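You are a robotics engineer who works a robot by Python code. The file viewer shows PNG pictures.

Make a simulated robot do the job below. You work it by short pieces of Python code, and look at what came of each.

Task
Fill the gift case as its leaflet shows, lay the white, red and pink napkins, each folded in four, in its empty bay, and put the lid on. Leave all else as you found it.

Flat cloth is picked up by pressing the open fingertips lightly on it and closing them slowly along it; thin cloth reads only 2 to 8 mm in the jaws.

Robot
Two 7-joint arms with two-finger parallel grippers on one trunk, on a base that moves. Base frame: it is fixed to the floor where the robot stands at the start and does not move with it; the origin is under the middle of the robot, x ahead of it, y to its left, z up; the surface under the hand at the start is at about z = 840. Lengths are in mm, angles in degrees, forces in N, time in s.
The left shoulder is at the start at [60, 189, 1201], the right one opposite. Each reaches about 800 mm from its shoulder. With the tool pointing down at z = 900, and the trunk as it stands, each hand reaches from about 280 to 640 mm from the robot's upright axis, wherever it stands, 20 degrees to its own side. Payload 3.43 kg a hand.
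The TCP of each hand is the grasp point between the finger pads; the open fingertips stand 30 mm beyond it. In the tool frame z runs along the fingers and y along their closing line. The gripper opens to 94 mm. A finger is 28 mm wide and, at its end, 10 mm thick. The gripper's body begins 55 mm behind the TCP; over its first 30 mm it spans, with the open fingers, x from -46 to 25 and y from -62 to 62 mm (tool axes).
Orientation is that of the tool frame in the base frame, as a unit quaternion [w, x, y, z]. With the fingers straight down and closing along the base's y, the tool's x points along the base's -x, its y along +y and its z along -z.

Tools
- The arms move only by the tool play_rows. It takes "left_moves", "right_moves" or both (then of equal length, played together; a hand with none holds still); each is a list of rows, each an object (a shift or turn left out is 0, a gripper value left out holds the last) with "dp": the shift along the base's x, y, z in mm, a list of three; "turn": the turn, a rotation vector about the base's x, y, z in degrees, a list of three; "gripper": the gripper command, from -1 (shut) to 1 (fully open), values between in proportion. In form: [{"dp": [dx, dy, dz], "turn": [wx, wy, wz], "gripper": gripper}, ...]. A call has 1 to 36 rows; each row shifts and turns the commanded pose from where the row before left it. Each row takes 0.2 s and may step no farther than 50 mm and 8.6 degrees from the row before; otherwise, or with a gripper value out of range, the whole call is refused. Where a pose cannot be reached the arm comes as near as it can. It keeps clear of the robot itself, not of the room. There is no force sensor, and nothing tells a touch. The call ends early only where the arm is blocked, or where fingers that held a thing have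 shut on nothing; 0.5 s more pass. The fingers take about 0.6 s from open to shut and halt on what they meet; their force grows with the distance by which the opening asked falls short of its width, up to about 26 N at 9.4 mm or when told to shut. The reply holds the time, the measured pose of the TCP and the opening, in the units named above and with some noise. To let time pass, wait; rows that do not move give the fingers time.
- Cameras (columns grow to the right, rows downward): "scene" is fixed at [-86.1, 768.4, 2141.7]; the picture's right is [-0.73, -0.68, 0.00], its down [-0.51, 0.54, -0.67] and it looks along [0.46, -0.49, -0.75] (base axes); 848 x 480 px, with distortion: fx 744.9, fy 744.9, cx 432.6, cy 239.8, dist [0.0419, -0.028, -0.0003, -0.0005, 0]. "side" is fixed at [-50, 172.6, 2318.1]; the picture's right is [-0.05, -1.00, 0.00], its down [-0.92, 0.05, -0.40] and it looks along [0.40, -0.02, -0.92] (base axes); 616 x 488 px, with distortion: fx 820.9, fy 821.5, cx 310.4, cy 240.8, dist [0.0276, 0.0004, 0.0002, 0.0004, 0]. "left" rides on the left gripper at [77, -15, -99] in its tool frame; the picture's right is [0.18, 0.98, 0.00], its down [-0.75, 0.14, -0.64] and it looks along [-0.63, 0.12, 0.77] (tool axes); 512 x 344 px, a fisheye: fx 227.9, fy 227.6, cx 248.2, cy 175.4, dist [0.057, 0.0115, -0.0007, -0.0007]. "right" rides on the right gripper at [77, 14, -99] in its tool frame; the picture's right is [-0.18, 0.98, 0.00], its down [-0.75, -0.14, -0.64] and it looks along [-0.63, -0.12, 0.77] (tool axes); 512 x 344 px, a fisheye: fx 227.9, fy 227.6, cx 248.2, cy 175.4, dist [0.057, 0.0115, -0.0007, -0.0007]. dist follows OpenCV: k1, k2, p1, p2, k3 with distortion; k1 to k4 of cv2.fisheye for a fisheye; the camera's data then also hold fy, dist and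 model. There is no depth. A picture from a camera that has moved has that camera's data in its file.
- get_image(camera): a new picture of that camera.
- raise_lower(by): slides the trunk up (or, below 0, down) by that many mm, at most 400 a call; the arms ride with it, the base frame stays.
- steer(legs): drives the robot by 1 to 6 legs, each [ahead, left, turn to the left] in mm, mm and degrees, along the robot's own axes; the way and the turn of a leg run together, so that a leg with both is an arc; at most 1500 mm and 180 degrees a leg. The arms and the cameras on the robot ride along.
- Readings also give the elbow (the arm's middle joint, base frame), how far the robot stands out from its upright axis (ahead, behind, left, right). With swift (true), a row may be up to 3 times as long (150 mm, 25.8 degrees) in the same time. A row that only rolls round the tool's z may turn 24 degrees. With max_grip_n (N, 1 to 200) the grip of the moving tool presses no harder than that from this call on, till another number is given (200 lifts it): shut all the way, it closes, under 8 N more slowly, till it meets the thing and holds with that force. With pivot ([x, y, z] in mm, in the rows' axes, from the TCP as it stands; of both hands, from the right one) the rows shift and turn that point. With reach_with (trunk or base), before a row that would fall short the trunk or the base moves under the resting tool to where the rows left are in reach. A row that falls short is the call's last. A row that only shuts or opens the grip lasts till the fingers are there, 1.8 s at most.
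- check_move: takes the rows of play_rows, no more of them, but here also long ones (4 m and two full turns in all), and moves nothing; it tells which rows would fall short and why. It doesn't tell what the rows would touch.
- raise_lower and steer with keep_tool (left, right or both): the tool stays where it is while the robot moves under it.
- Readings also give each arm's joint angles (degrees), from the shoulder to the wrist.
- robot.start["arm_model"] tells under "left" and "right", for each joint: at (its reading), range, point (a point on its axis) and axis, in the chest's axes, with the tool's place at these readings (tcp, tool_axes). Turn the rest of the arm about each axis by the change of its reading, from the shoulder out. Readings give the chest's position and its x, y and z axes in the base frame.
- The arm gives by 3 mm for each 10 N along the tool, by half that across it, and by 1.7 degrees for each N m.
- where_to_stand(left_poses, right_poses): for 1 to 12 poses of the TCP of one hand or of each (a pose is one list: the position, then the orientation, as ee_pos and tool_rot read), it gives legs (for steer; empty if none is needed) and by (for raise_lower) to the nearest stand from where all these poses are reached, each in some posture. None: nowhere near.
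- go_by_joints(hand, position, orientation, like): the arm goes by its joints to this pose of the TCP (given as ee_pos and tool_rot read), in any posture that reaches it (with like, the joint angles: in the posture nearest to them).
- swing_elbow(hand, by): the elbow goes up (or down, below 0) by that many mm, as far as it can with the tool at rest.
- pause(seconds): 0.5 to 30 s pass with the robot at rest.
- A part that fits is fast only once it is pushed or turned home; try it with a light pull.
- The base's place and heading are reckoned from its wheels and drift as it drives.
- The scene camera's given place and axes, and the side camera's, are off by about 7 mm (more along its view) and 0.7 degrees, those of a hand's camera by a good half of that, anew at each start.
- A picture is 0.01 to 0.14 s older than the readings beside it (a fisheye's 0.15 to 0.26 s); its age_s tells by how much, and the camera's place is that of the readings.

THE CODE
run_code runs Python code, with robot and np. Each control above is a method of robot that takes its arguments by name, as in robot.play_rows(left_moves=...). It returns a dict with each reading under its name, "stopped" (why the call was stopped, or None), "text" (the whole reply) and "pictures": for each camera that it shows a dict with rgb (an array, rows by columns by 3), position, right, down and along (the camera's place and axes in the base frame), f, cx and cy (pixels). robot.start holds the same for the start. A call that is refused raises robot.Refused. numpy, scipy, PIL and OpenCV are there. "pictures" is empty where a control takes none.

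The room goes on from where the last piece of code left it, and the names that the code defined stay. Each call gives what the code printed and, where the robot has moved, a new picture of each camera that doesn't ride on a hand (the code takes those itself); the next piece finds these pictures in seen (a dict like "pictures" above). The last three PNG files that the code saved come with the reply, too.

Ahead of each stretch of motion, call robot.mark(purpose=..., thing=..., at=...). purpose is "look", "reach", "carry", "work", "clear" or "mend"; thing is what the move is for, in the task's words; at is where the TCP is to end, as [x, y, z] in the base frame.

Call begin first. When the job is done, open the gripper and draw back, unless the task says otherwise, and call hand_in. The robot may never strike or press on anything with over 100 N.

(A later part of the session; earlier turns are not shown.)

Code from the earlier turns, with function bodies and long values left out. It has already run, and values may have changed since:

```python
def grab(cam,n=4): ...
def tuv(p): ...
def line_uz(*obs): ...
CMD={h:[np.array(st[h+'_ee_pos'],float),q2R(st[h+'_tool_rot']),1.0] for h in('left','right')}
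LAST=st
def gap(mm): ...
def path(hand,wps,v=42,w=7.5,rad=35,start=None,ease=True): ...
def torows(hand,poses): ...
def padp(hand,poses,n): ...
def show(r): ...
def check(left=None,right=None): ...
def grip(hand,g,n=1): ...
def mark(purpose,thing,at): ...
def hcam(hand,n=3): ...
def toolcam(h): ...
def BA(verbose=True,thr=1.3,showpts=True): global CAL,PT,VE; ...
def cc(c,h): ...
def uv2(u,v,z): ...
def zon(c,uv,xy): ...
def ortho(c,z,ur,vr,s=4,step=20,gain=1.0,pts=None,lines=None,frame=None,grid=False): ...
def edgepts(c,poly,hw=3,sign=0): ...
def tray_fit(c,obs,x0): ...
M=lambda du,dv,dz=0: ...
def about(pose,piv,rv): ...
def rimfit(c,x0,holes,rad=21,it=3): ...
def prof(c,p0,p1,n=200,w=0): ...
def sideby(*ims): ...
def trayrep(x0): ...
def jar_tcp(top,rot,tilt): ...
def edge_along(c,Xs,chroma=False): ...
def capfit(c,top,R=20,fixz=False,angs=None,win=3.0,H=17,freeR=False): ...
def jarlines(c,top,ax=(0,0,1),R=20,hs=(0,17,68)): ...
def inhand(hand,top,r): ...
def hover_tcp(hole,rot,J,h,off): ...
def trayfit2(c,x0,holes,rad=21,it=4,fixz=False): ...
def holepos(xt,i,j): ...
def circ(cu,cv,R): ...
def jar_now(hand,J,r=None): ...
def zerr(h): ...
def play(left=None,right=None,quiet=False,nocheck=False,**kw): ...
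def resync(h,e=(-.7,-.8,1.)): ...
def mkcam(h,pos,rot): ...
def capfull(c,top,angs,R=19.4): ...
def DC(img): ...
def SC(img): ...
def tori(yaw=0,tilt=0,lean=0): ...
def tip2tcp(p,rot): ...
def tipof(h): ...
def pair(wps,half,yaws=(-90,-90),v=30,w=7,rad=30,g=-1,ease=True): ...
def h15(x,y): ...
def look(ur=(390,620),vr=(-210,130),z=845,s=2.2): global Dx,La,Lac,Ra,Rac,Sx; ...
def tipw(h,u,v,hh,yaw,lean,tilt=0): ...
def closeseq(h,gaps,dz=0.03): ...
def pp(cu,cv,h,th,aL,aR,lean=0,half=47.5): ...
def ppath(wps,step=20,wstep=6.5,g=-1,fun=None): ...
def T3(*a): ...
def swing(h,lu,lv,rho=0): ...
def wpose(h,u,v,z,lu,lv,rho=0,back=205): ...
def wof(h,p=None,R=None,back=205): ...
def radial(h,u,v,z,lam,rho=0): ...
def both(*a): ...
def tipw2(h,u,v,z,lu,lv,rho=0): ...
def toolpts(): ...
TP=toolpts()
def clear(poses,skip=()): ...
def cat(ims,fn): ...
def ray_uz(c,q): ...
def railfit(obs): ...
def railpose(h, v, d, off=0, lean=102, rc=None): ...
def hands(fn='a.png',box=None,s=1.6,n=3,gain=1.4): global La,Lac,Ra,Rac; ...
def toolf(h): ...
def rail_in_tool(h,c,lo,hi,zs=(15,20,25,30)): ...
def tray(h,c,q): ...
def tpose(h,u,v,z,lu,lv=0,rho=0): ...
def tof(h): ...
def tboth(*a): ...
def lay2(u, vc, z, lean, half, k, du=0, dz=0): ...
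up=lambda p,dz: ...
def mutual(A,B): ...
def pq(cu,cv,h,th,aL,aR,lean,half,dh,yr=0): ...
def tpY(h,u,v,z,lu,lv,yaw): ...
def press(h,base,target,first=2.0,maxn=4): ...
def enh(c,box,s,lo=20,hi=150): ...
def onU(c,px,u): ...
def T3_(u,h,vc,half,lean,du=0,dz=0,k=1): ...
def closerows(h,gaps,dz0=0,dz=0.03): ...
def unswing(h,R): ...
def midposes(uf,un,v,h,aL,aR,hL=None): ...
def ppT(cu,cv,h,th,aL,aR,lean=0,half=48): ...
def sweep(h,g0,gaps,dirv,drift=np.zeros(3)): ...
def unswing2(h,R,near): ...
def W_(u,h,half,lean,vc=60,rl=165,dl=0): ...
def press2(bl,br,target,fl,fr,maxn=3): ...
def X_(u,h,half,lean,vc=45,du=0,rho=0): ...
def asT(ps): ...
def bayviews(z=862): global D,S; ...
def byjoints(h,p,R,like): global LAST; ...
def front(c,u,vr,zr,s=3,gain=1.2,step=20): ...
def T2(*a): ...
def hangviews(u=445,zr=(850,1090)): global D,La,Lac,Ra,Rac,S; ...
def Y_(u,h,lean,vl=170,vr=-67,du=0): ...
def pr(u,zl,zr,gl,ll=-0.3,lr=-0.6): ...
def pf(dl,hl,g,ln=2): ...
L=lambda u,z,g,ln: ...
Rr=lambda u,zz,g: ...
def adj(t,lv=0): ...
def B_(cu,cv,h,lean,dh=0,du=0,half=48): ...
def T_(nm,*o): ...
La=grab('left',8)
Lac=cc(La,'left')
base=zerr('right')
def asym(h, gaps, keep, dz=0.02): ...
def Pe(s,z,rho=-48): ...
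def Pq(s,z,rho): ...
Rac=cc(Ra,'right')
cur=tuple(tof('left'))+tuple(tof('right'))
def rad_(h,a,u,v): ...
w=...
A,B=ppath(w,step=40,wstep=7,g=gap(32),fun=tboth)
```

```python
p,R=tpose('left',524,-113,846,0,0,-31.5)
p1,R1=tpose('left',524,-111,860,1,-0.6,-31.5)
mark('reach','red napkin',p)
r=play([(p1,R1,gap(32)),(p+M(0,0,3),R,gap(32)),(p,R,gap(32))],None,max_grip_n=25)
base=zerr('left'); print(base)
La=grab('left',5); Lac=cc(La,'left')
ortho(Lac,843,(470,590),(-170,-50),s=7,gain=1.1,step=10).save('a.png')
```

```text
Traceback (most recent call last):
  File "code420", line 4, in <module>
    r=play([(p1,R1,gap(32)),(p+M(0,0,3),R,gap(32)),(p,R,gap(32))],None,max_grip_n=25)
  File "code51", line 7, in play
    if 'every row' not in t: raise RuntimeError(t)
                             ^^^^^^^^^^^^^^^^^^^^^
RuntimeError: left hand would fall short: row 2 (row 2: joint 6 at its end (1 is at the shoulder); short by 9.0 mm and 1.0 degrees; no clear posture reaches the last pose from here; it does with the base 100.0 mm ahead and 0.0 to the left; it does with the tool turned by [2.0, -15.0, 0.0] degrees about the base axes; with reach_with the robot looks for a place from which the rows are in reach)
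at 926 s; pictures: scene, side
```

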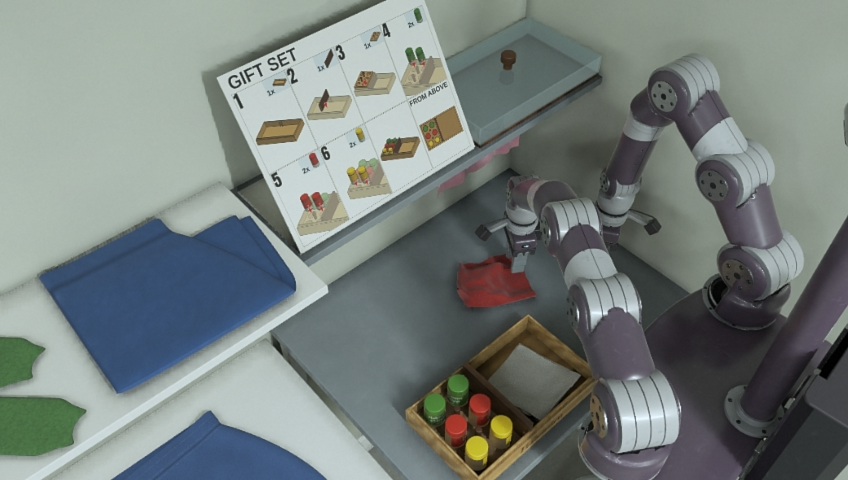

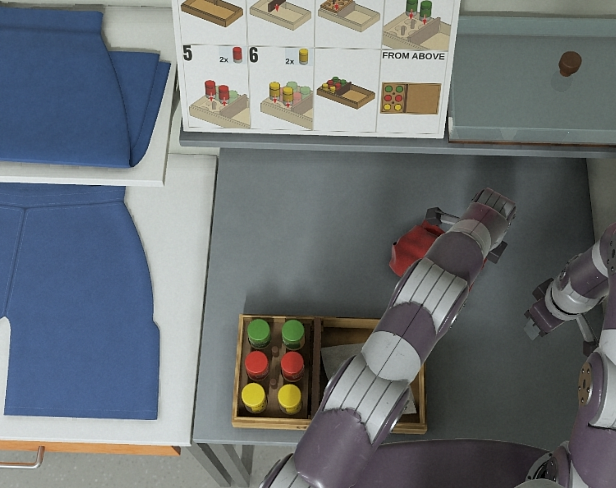

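```python
for a in (0.5,1,1.5,2,2.5):
    l=rad_('left',a,524,-113)
    rows=[(*tpose('left',524,-111,860,*rad_('left',max(a,2),524,-113),-31.5),gap(32)),(*tpose('left',524,-113,849,*l,-31.5),gap(32)),(*tpose('left',524,-113,842,*l,-31.5),gap(32))]
    print(a,check(rows,None)[:120])
print(LAST['trunk travel left (down, up)'],LAST['stands out'])
```

```text
0.5 left hand would fall short: row 2 (row 2: joint 6 at its end (1 is at the shoulder); short by 4.0 mm and 1.0 degrees; no
1 every row is in reach
1.5 every row is in reach
2 every row is in reach
2.5 every row is in reach
[-774.0, 216.0] [560.0, 230.0, 280.0, 310.0]
at 926 s; pictures: scene, side
```

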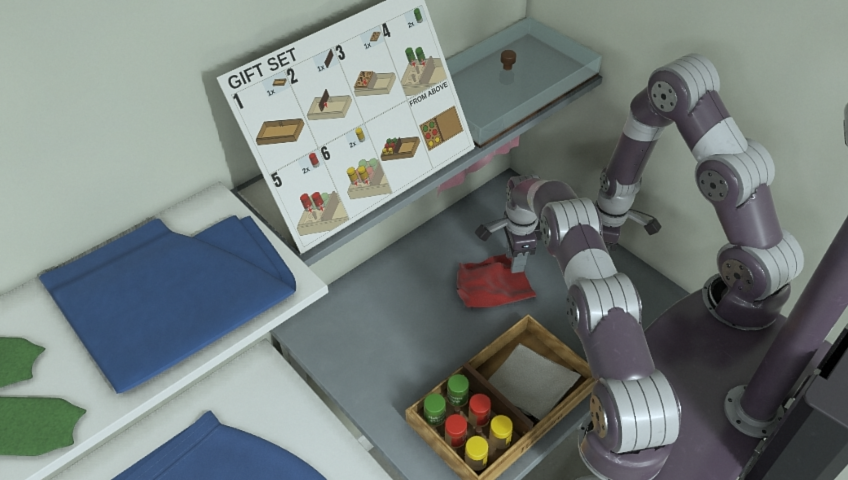

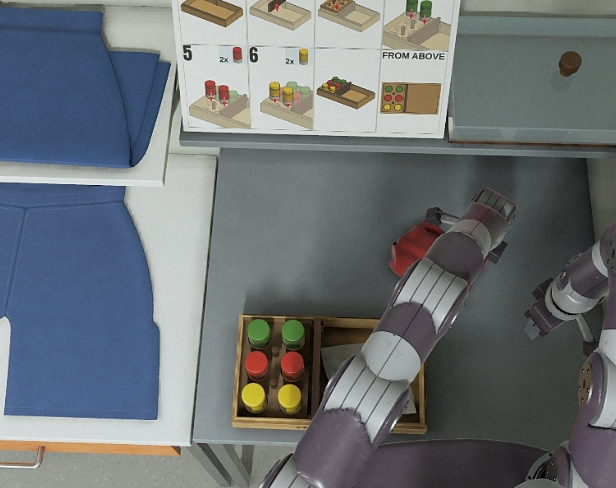

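```python
l=rad_('left',1.3,524,-113)
p,R=tpose('left',524,-113,845,*l,-31.5)
p1,R1=tpose('left',524,-111,860,*rad_('left',2,524,-113),-31.5)
mark('reach','red napkin',p)
r=play([(p1,R1,gap(32)),(p+M(0,0,4),R,gap(32)),(p,R,gap(32))],None,max_grip_n=25)
base=zerr('left'); print(base)
press('left',base,0.9,first=2.5,maxn=3)
La=grab('left',5); Lac=cc(La,'left')
ortho(Lac,843,(470,590),(-170,-50),s=7,gain=1.1,step=10).save('a.png')
```

```text
left [ 511.9 -160.1  877.2] err [1.1 0.4 2.2] [0.3 0.  0. ] gap 32.3 J [-37.8, 84.7, -2.6, 41.6, -0.2, 55.1, -88.9] elb [313.1, -6.9, 1205.2]
right [ 364.3 -241.5  945.1] err [ 0.  -0.3  0.1] [-0.1 -0.   0.2] gap 32.8 J [11.6, 38.4, 6.6, 127.0, 19.7, 8.7, -60.9] elb [290.9, -236.0, 1414.0]
t 926.9 chest [2.3, -1.6, 1202.1] stopped None
2.207721720319114
left cmd 872.5 rep 875.6 over 0.9
at 927 s; pictures: scene, side, a.png
```

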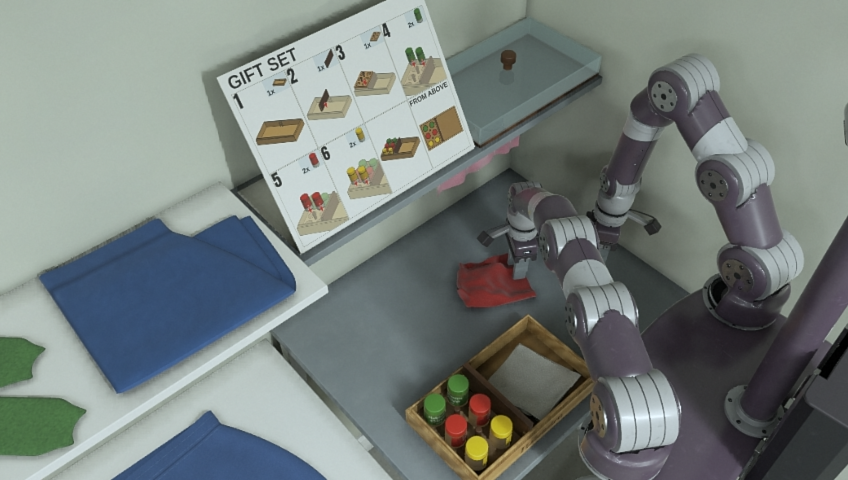

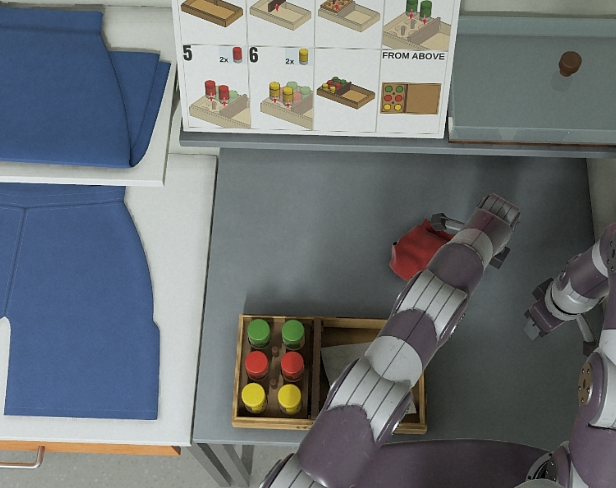

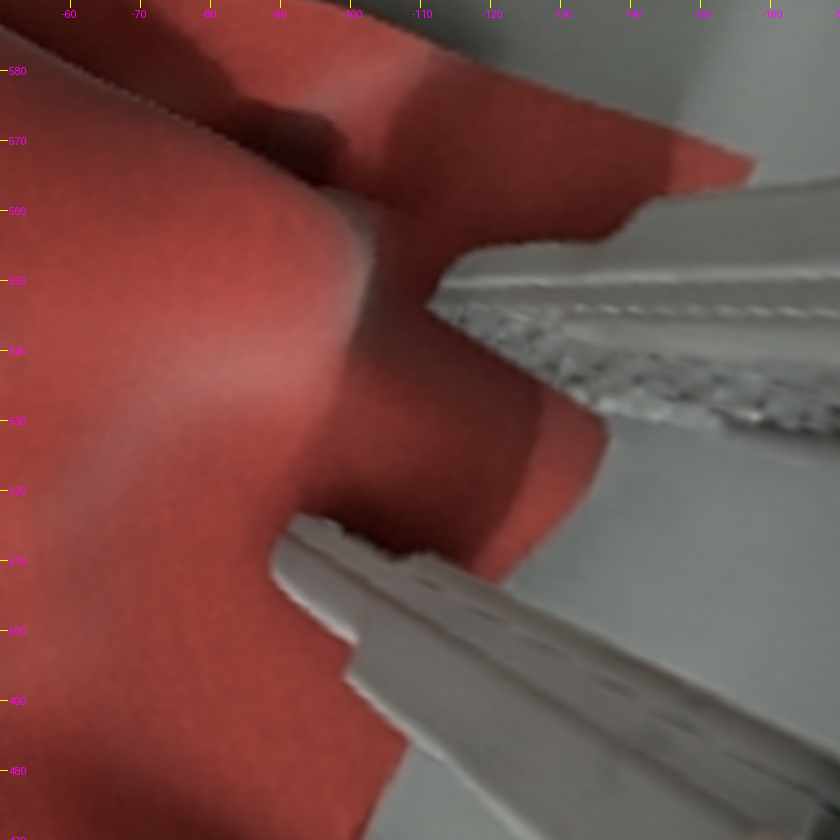

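```python
y=CMD['left'][1].apply([0,1,0]); print(np.round(tuv(y),2))
sg=1 if tuv(y)[0]>0 else -1   # +1 keeps the outer (+e) finger
mark('work','red napkin',CMD['left'][0])
CMD['left'][0]=CMD['left'][0]
rows=asym('left',[28.5,25,21.5,18,15,12,-1,-1,-1],0.0*sg,dz=0.03)
rows=[(q+M(0,0,-0.7),R,g) for q,R,g in rows]
r=play(rows,None)
La=grab('left',5); Lac=cc(La,'left')
ortho(Lac,843,(470,590),(-170,-50),s=7,gain=1.1,step=10).save('a.png')
```

```text
[ 0.8 -0.5  0. ]
left [ 511.6 -160.5  875.5] err [0.8 0.  3.9] [0.1 0.1 0. ] gap 2.4 J [-37.8, 84.7, -2.5, 41.6, 0.0, 54.8, -89.0] elb [313.1, -6.8, 1204.0]
right [ 364.3 -241.7  945.1] err [ 0.  -0.5  0.1] [0.  0.  0.1] gap 32.8 J [11.7, 38.4, 6.6, 126.9, 19.7, 8.7, -60.9] elb [290.9, -236.0, 1414.0]
t 935.0 chest [2.1, -1.5, 1202.1] stopped None
at 935 s; pictures: scene, side, a.png
```

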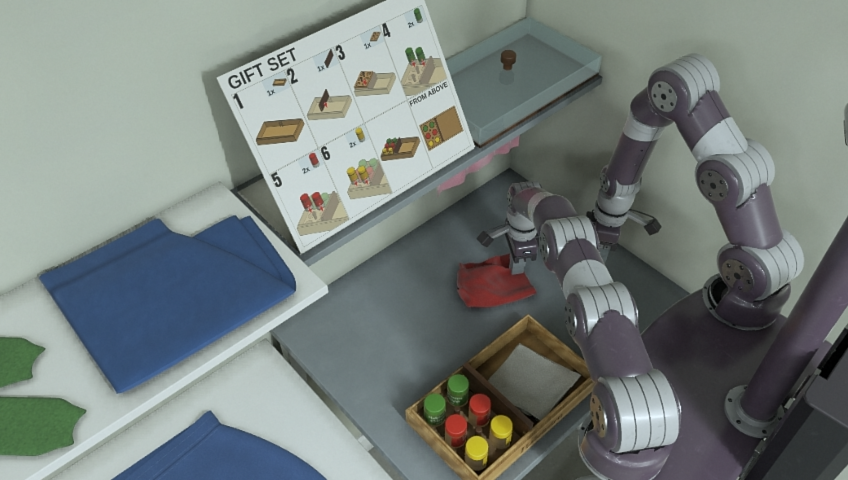

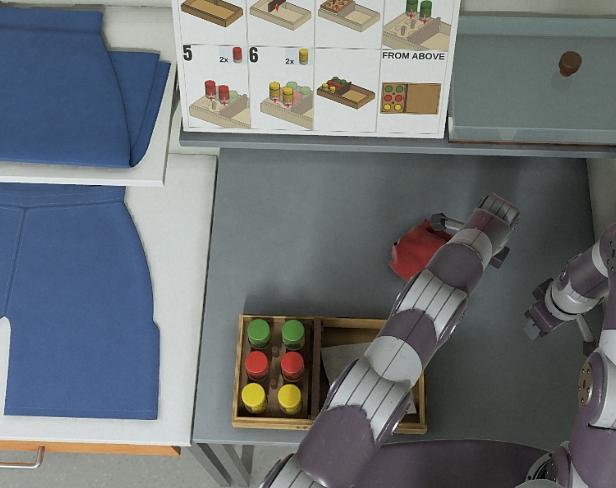

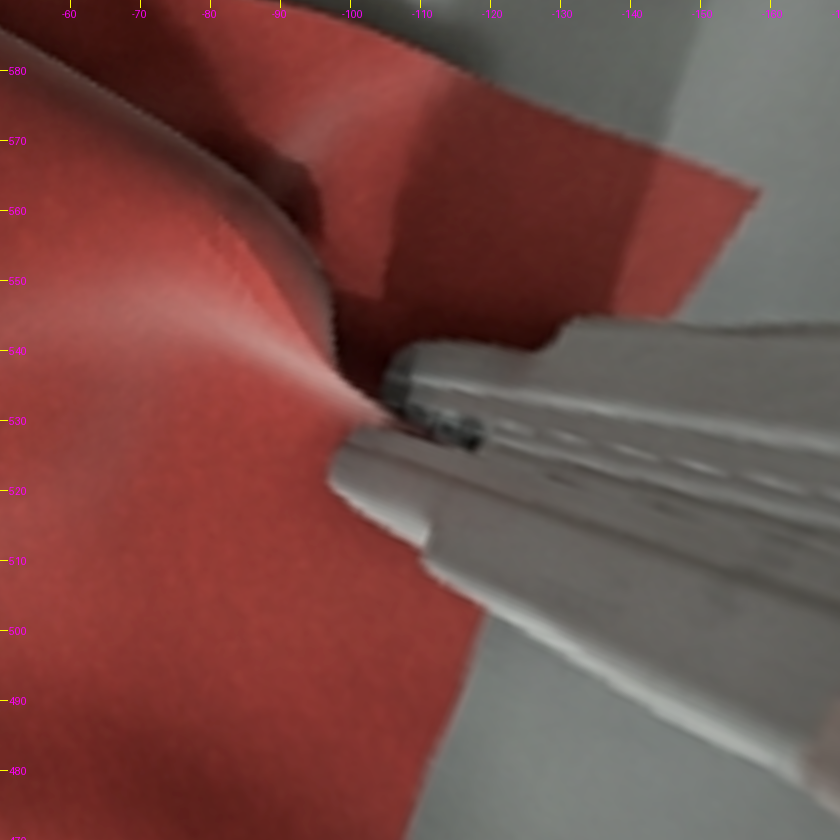

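```python
def Lp(u,v,z,a,rho=-31.5): return (*tpose('left',u,v,z,*rad_('left',a,u,v),rho),-1)
A=[Lp(523,-112.5,848,3),Lp(518,-109,860,6),Lp(510,-104,873,9),Lp(503,-100,882,11)]
mark('work','red napkin',A[-1][0])
r=play(A,None)
hands('a.png')
```

```text
left [ 487.2 -142.5  913.8] err [0.1 0.  2.4] [ 0.  -0.2  0.1] gap 2.4 J [-37.8, 60.3, 10.0, 70.0, -0.2, 28.6, -88.7] elb [296.0, 5.1, 1302.1]
right [ 364.4 -241.7  945.1] err [ 0.1 -0.5  0.1] [0.  0.  0.1] gap 32.8 J [11.7, 38.5, 6.6, 126.9, 19.6, 8.8, -60.9] elb [290.9, -236.0, 1414.0]
t 936.3 chest [2.1, -1.4, 1202.1] stopped None
at 936 s; pictures: scene, side, a.png
```

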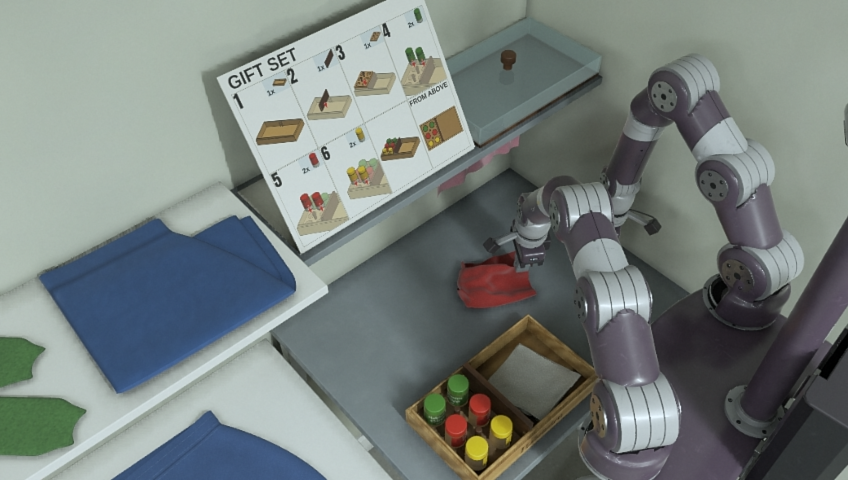

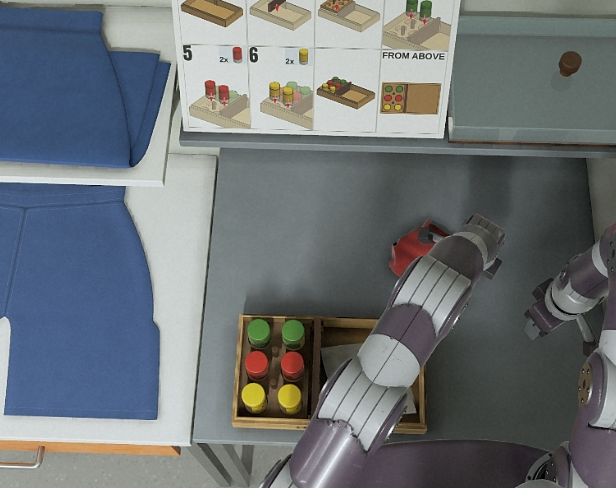

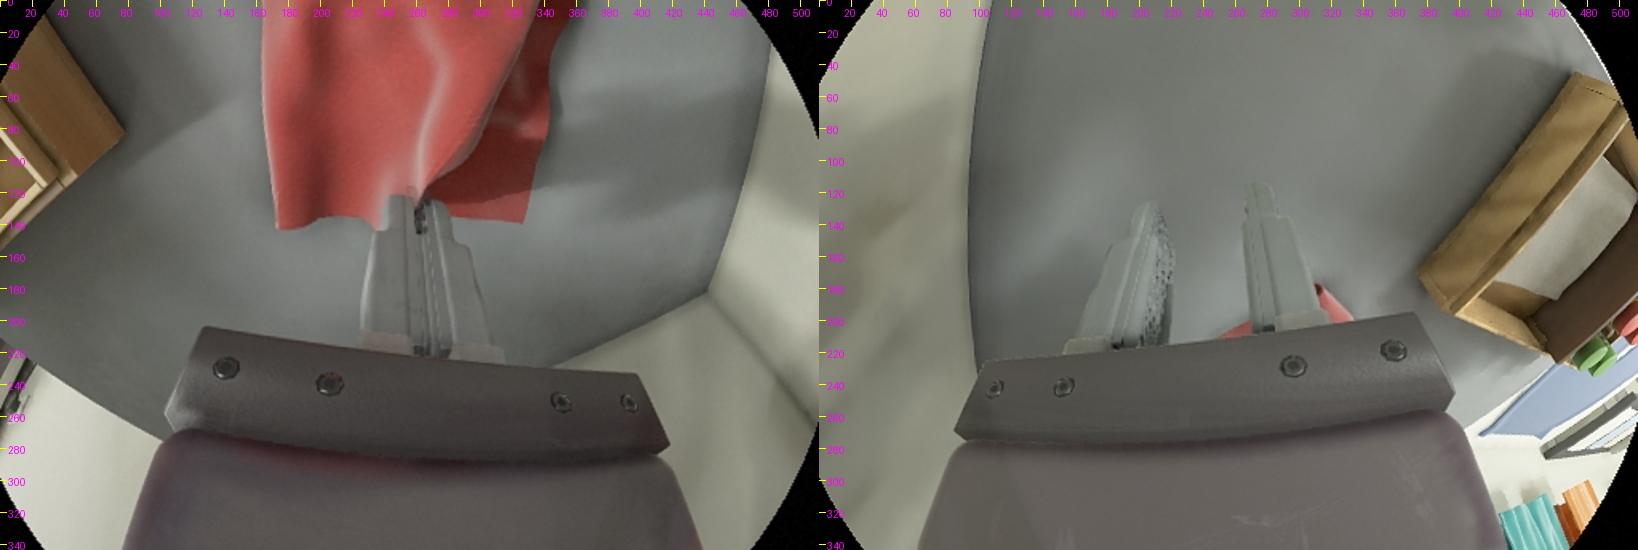

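```python
cur=tuple(tof('left'))+tuple(tof('right')); print(np.round(cur,1))
w=[cur,(478,-84,905,*rad_('left',17,478,-84),-31.5, 450,-200,912,0,2,-46),(458,-69,922,*rad_('left',23,458,-69),-31.5, 520,-165,900,0,0,-36),(452,-65,925,*rad_('left',24,452,-65),-31.5, 549,-126,876,0,0,-31.5)]
A,B=ppath(w,step=32,wstep=6,fun=tboth)
B=[(p,R,gap(28)) for p,R,g in B]
t=check(A,B); m=mutual(A,B); print(len(A),t,m,clear(A),clear(B))
if 'every row' in t and min(m)>=20:
    mark('reach','red napkin',B[-1][0])
    r=play(A,B)
    hands('a.png')
    ortho(Rac,842,(480,600),(-180,-50),s=7,gain=1.0,step=10).save('b.png')
```

```text
[ 503.  -100.   882.     9.3   -5.9  -31.5  385.  -205.   915.     0.     3.   -55. ]
8 every row is in reach [42, 24, 20, 11, 30, 26, 34, 40] {'shelf': (82, 0), 'leaflet': (107, 0), 'wshelf': (380, 7), 'wall': (182, 0), 'case': (53, 7), 'jars': (165, 7), 'table': (42, 0)} {'shelf': (48, 3), 'leaflet': (117, 7), 'wshelf': (487, 7), 'wall': (46, 1), 'case': (139, 7), 'jars': (270, 7), 'table': (36, 7)}
at 936 s; pictures: scene, side
```

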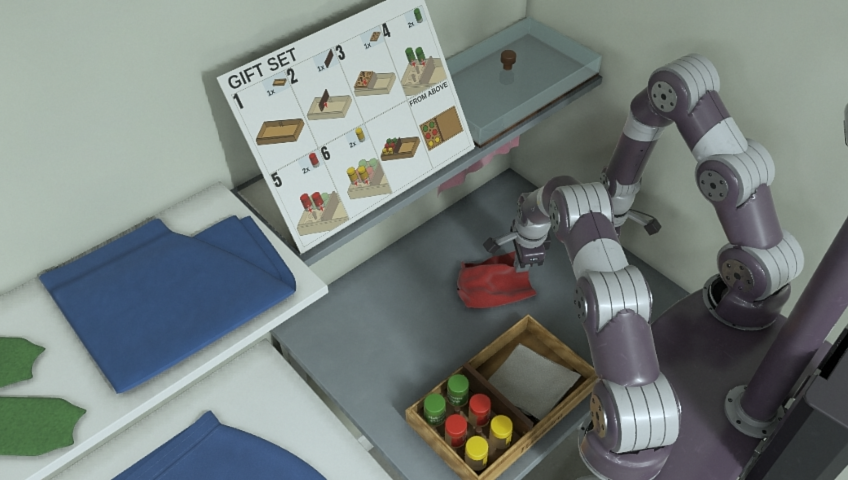

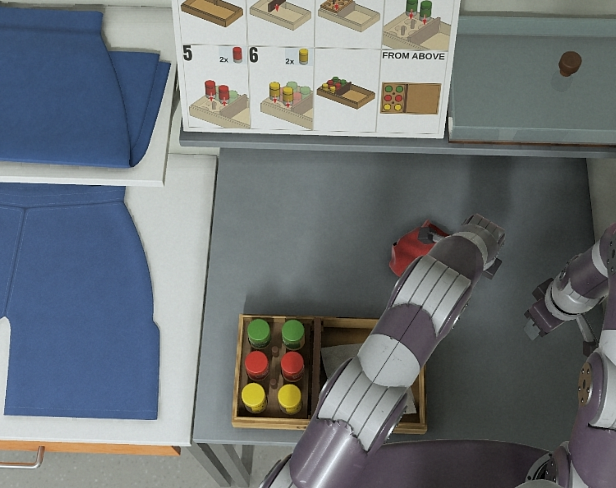

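```python
w=[cur,(472,-80,910,*rad_('left',19,472,-80),-31.5, 415,-208,915,0,2,-50),(455,-66,924,*rad_('left',24,455,-66),-31.5, 490,-200,905,0,0,-40),(452,-65,925,*rad_('left',24,452,-65),-31.5, 535,-165,890,0,0,-33),(452,-65,925,*rad_('left',24,452,-65),-31.5, 549,-126,876,0,0,-31.5)]
A,B=ppath(w,step=34,wstep=6,fun=tboth)
B=[(p,R,gap(28)) for p,R,g in B]
t=check(A,B); m=mutual(A,B); print(len(A),t,m,clear(A),clear(B))
if 'every row' in t and min(m)>=20:
    mark('reach','red napkin',B[-1][0])
    r=play(A,B)
    hands('a.png')
    ortho(Rac,842,(480,600),(-180,-50),s=7,gain=1.0,step=10).save('b.png')
```

```text
9 every row is in reach [47, 36, 33, 10, 28, 48, 42, 38, 40] {'shelf': (85, 0), 'leaflet': (108, 0), 'wshelf': (380, 8), 'wall': (185, 0), 'case': (53, 6), 'jars': (165, 8), 'table': (44, 0)} {'shelf': (49, 4), 'leaflet': (117, 8), 'wshelf': (487, 8), 'wall': (42, 2), 'case': (139, 8), 'jars': (270, 8), 'table': (36, 8)}
at 936 s; pictures: scene, side
```

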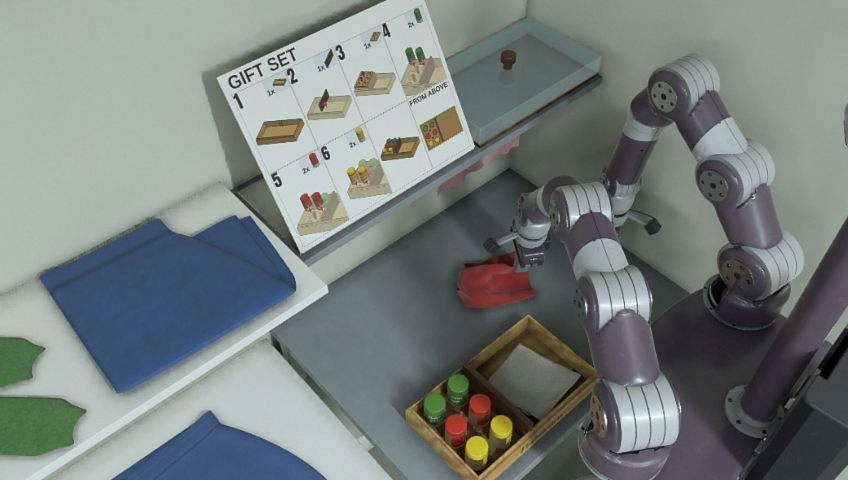

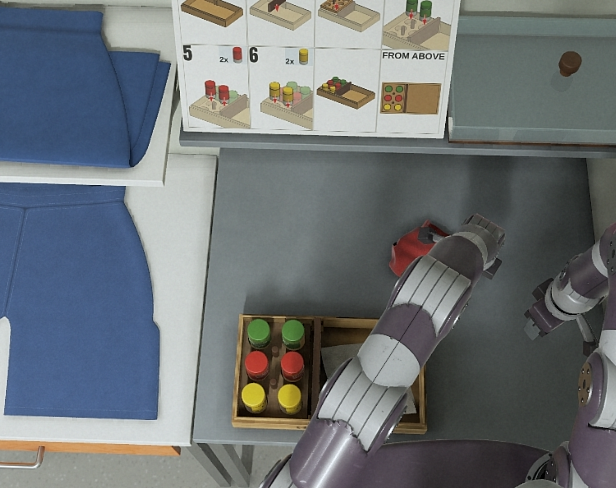

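```python
print(TP.shape, np.round(TP.min(0)),np.round(TP.max(0)))
print(np.unique(np.round(TP[:,2])))
for i in range(len(A)):
    a,b=A[i],B[i]; P=a[0]+a[1].apply(TP); Q=b[0]+b[1].apply(TP); d=np.linalg.norm(P[:,None]-Q[None],axis=2); k=np.unravel_index(d.argmin(),d.shape)
    print(i,round(d.min()),np.round(TP[k[0]]),np.round(TP[k[1]]),np.round(tuv(P[k[0]])),np.round(tuv(b[0])))
```

```text
(132, 3) [ -48.  -62. -245.] [95. 62. 30.]
[-245. -225. -205. -185. -165. -145. -125. -118. -105.  -85.  -55.  -30.    0.   30.]
0 47 [ -46.  -62. -105.] [-46.  62. -55.] [ 394.  -86. 1007.] [ 390. -208.  945.]
1 36 [ -48.    0. -105.] [-46.  62. -85.] [ 417. -102. 1035.] [ 407. -209.  945.]
2 33 [ -46.   62. -105.] [ -46.   62. -105.] [ 451. -119. 1064.] [ 432. -208.  944.]
3 10 [-46.  62. -55.] [-46.  62. -85.] [ 455. -120. 1024.] [ 464. -205.  940.]
4 28 [-46.  62. -55.] [-46.  62. -85.] [ 450. -116. 1027.] [ 493. -199.  934.]
5 48 [-46.  62. -55.] [ -46.   62. -105.] [ 448. -115. 1028.] [ 519. -183.  927.]
6 42 [-46.  62. -55.] [  25.   62. -105.] [ 447. -115. 1028.] [ 537. -161.  918.]
7 38 [ 25.  62. -55.] [ -46.   62. -105.] [ 484.  -55. 1028.] [ 547. -136.  909.]
8 40 [ 25.  62. -55.] [ -46.   62. -105.] [ 484.  -55. 1028.] [ 549. -126.  906.]
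at 936 s; pictures: none, as the robot has not moved
```

```python
w=[cur,(472,-80,910,*rad_('left',19,472,-80),-31.5, 410,-215,900,0,2,-54),(455,-66,924,*rad_('left',24,455,-66),-31.5, 480,-218,882,0,0,-48),(452,-65,925,*rad_('left',24,452,-65),-31.5, 535,-175,878,0,0,-37),(452,-65,925,*rad_('left',24,452,-65),-31.5, 549,-126,876,0,0,-31.5)]
A,B=ppath(w,step=34,wstep=6,fun=tboth)
B=[(p,R,gap(28)) for p,R,g in B]
t=check(A,B); m=mutual(A,B); print(len(A),t,m,clear(A),clear(B))
if 'every row' in t and min(m)>=20:
    mark('reach','red napkin',B[-1][0])
    r=play(A,B)
    hands('a.png')
    ortho(Rac,842,(480,600),(-180,-50),s=7,gain=1.0,step=10).save('b.png')
```

```text
9 every row is in reach [49, 42, 37, 25, 43, 59, 47, 40, 40] {'shelf': (85, 0), 'leaflet': (108, 0), 'wshelf': (380, 8), 'wall': (186, 0), 'case': (53, 5), 'jars': (165, 8), 'table': (45, 0)} {'shelf': (73, 4), 'leaflet': (117, 8), 'wshelf': (487, 8), 'wall': (37, 3), 'case': (139, 8), 'jars': (270, 8), 'table': (36, 7)}
left [435.3 -99.3 954.2] err [ 0.9 -0.3  1.8] [-0.1  0.2  0.2] gap 2.4 J [-37.5, 39.5, 18.3, 100.2, -3.4, -2.0, -85.7] elb [260.9, 33.9, 1381.1]
right [ 535.6 -176.5  906.1] err [ 0.6 -0.3  0.1] [ 0.1  0.4 -0.1] gap 27.8 J [-1.6, 63.9, -3.3, 86.3, 0.0, 33.3, -51.5] elb [358.1, -180.1, 1319.9]
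t 939.3 chest [2.5, -1.0, 1202.6] stopped None
at 939 s; pictures: scene, side, a.png, b.png
```

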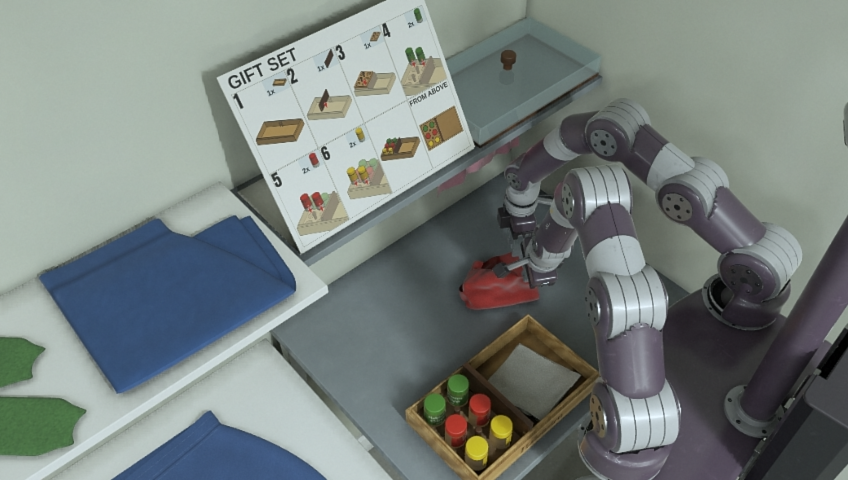

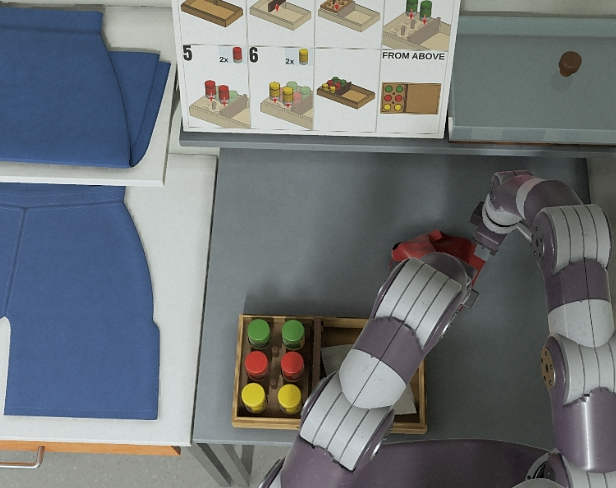

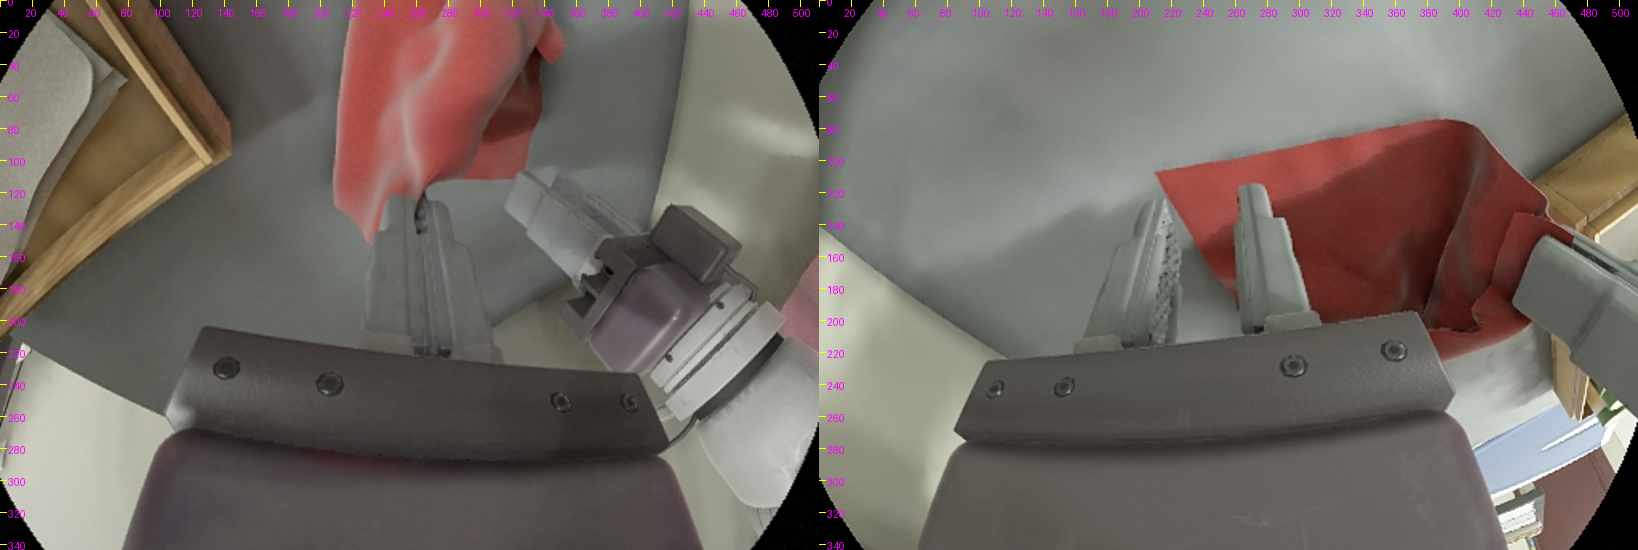

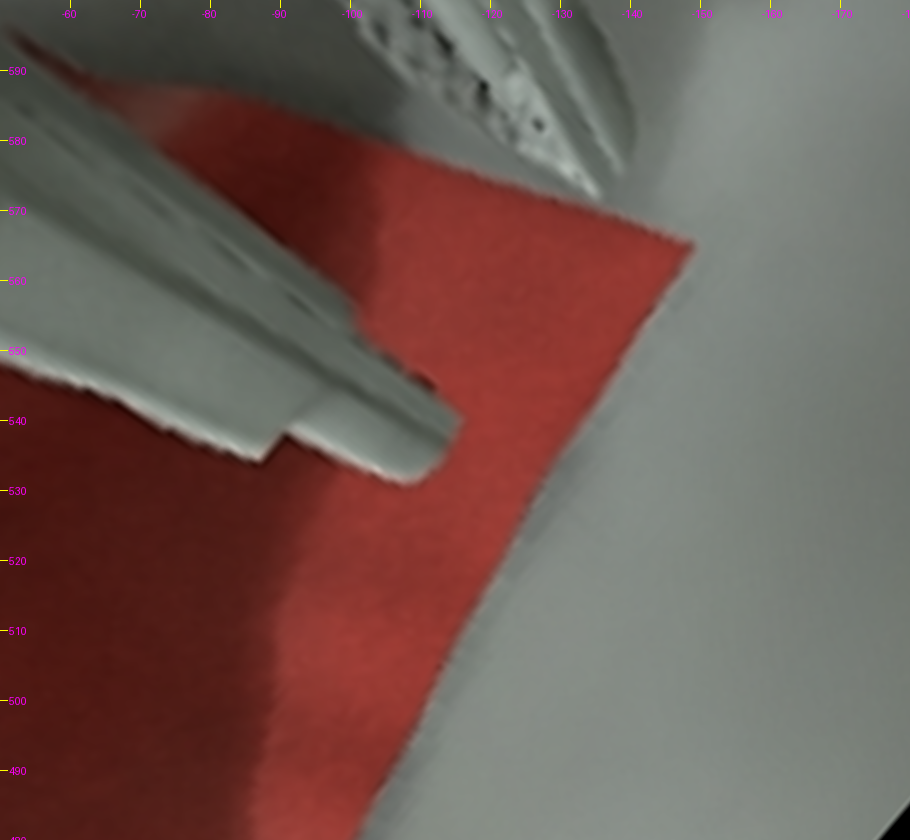

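```python
p,R=tpose('right',550.3,-122.8,841.5,0,0,-32)
mark('reach','red napkin',p)
r=play(None,[(p+M(0,-1,20),R,gap(29)),(p+M(0,0,6),R,gap(29)),(p,R,gap(29))],max_grip_n=25)
base=zerr('right'); print(base)
press('right',base,1.4,first=3.2,maxn=3)
mark('work','red napkin',CMD['right'][0])
r=play(None,closerows('right',[25.5,22,18.5,15,12,-1,-1,-1]))
hands('a.png')
```

```text
left [435.3 -99.4 954.3] err [ 0.9 -0.4  1.9] [-0.2  0.2  0.2] gap 2.4 J [-37.5, 39.5, 18.4, 100.1, -3.3, -2.0, -85.7] elb [260.9, 33.9, 1381.1]
right [ 536.3 -173.4  872.4] err [-0.3 -0.3  0.9] [0.  0.3 0. ] gap 27.8 J [-1.9, 68.3, -2.2, 83.1, 0.1, 30.8, -51.0] elb [366.9, -178.9, 1294.1]
t 940.9 chest [2.6, -1.0, 1202.6] stopped None
0.8999999999999773
right cmd 868.3 rep 869.5 over 0.3
right cmd 866.5 rep 869.4 over 2.0
left [435.  -99.2 954.4] err [ 0.6 -0.2  2. ] [-0.2  0.2  0.2] gap 2.4 J [-37.5, 39.5, 18.4, 100.1, -3.3, -2.0, -85.8] elb [260.9, 33.9, 1381.1]
right [ 537.  -173.5  869.4] err [ 0.4 -0.4  3.1] [0.  0.  0.1] gap 0.6 J [-1.9, 68.8, -2.0, 82.6, 0.0, 30.4, -50.8] elb [367.2, -179.0, 1291.1]
t 949.1 chest [2.1, -0.6, 1202.5] stopped None
at 949 s; pictures: scene, side, a.png
```

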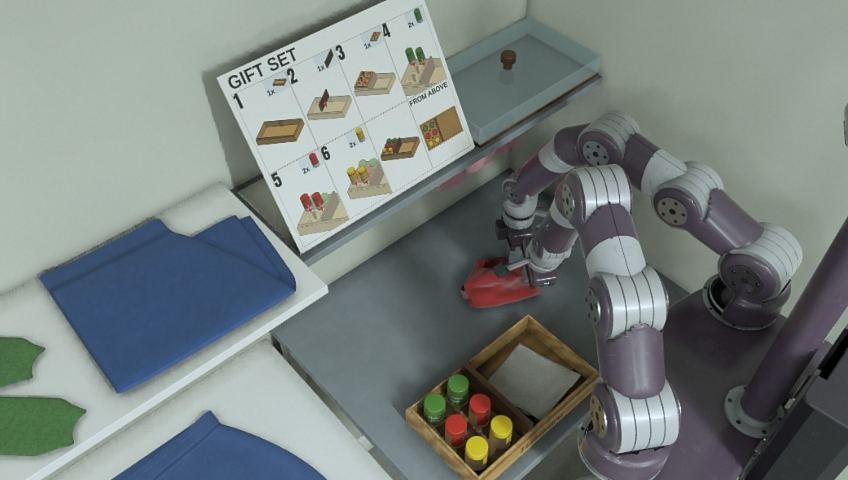

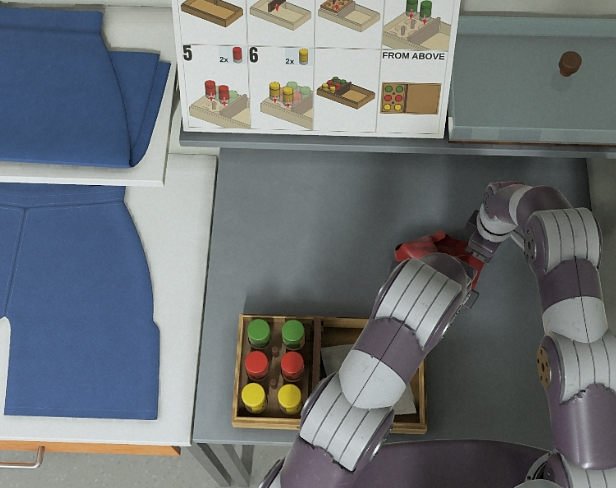

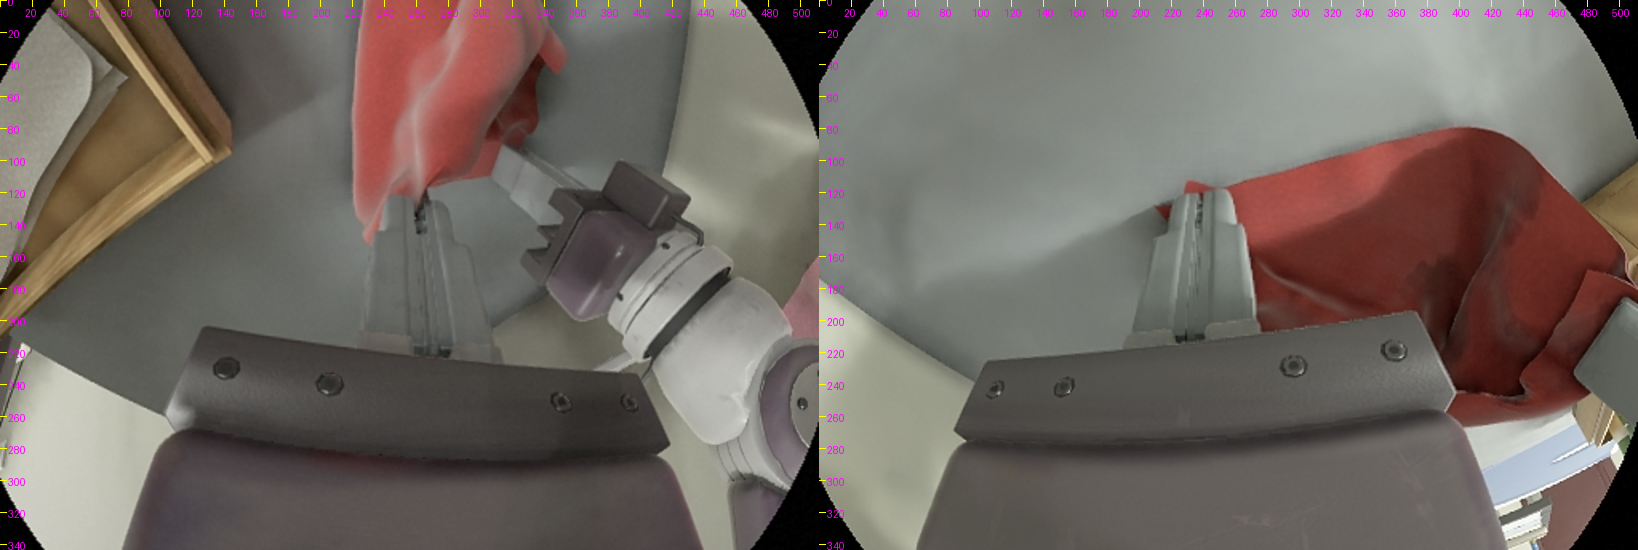

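```python
Ra=grab('right',8); Rac=cc(Ra,'right')
cat([enh(Rac,(190,90,310,180),8,20,170),enh(Lac,(280,50,380,150),7.2,20,190)],'a.png')
ortho(Rac,842,(480,600),(-180,-50),s=7,gain=1.0,step=10).save('b.png')
```

```text
at 949 s; pictures: a.png, b.png
```

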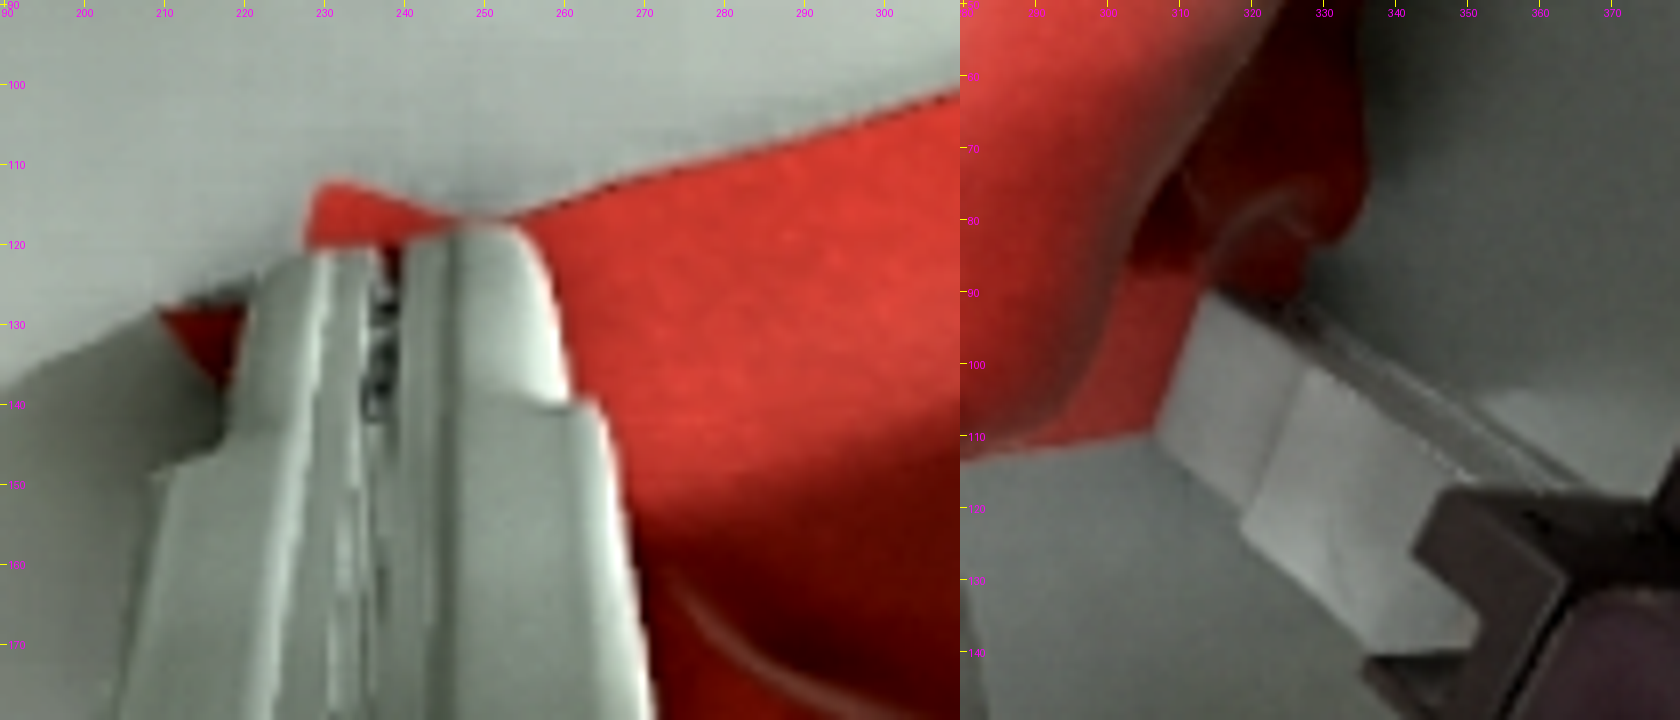

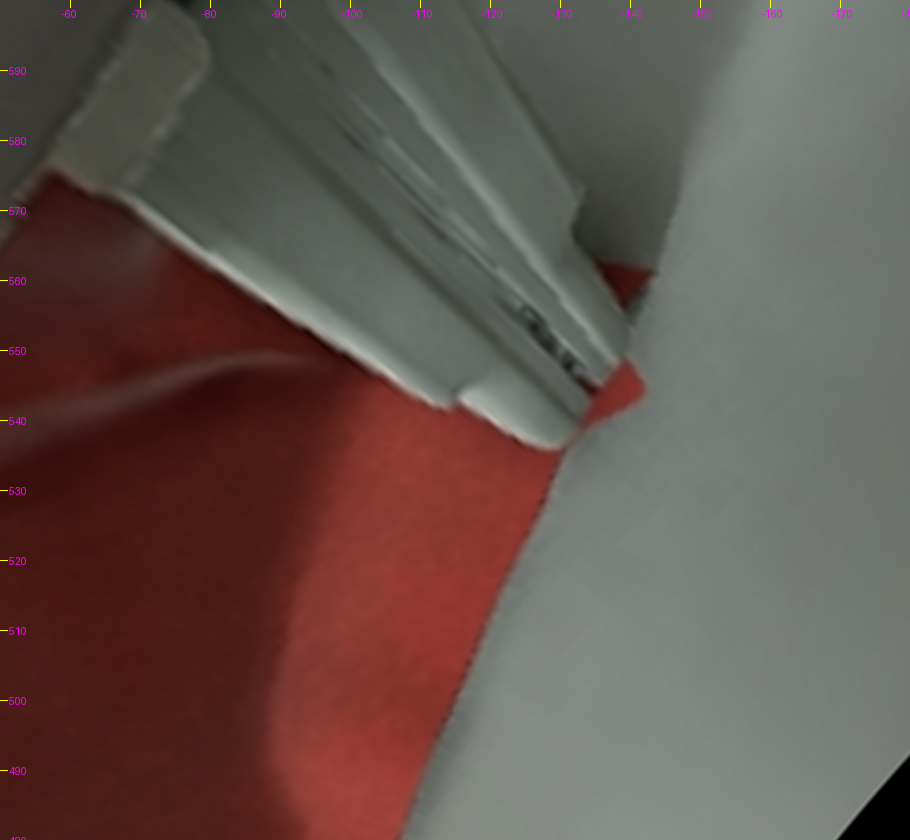

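```python
p,R,_=CMD['right']; y=R.apply([0,1,0])
mark('mend','red napkin',p)
rows=[(p+M(0,0,1),R,gap(g)) for g in (13,21,29)]+[(p+M(0,0,9)+y*3,R,gap(36)),(p+M(0,0,16)+y*8,R,gap(45))]
r=play(None,rows)
Ra=grab('right',8); Rac=cc(Ra,'right')
enh(Rac,(160,70,400,200),6,20,170).save('a.png')
ortho(Rac,842,(480,600),(-180,-50),s=7,gain=1.0,step=10).save('b.png'); print(tof('right'))
```

```text
left [435.4 -99.5 954.3] err [ 1.  -0.5  1.9] [-0.1  0.2  0.2] gap 2.4 J [-37.5, 39.4, 18.4, 100.1, -3.2, -2.0, -85.9] elb [260.9, 33.9, 1381.1]
right [ 530.1 -168.8  882.6] err [-0.1 -0.5  0.3] [0.1 0.1 0.1] gap 45.0 J [-2.5, 65.6, -1.5, 85.8, 0.2, 29.9, -50.4] elb [362.0, -175.8, 1306.1]
t 950.7 chest [2.7, -1.0, 1202.4] stopped None
[ 543.5 -118.6  852.3    0.     0.   -32. ]
at 951 s; pictures: scene, side, a.png, b.png
```

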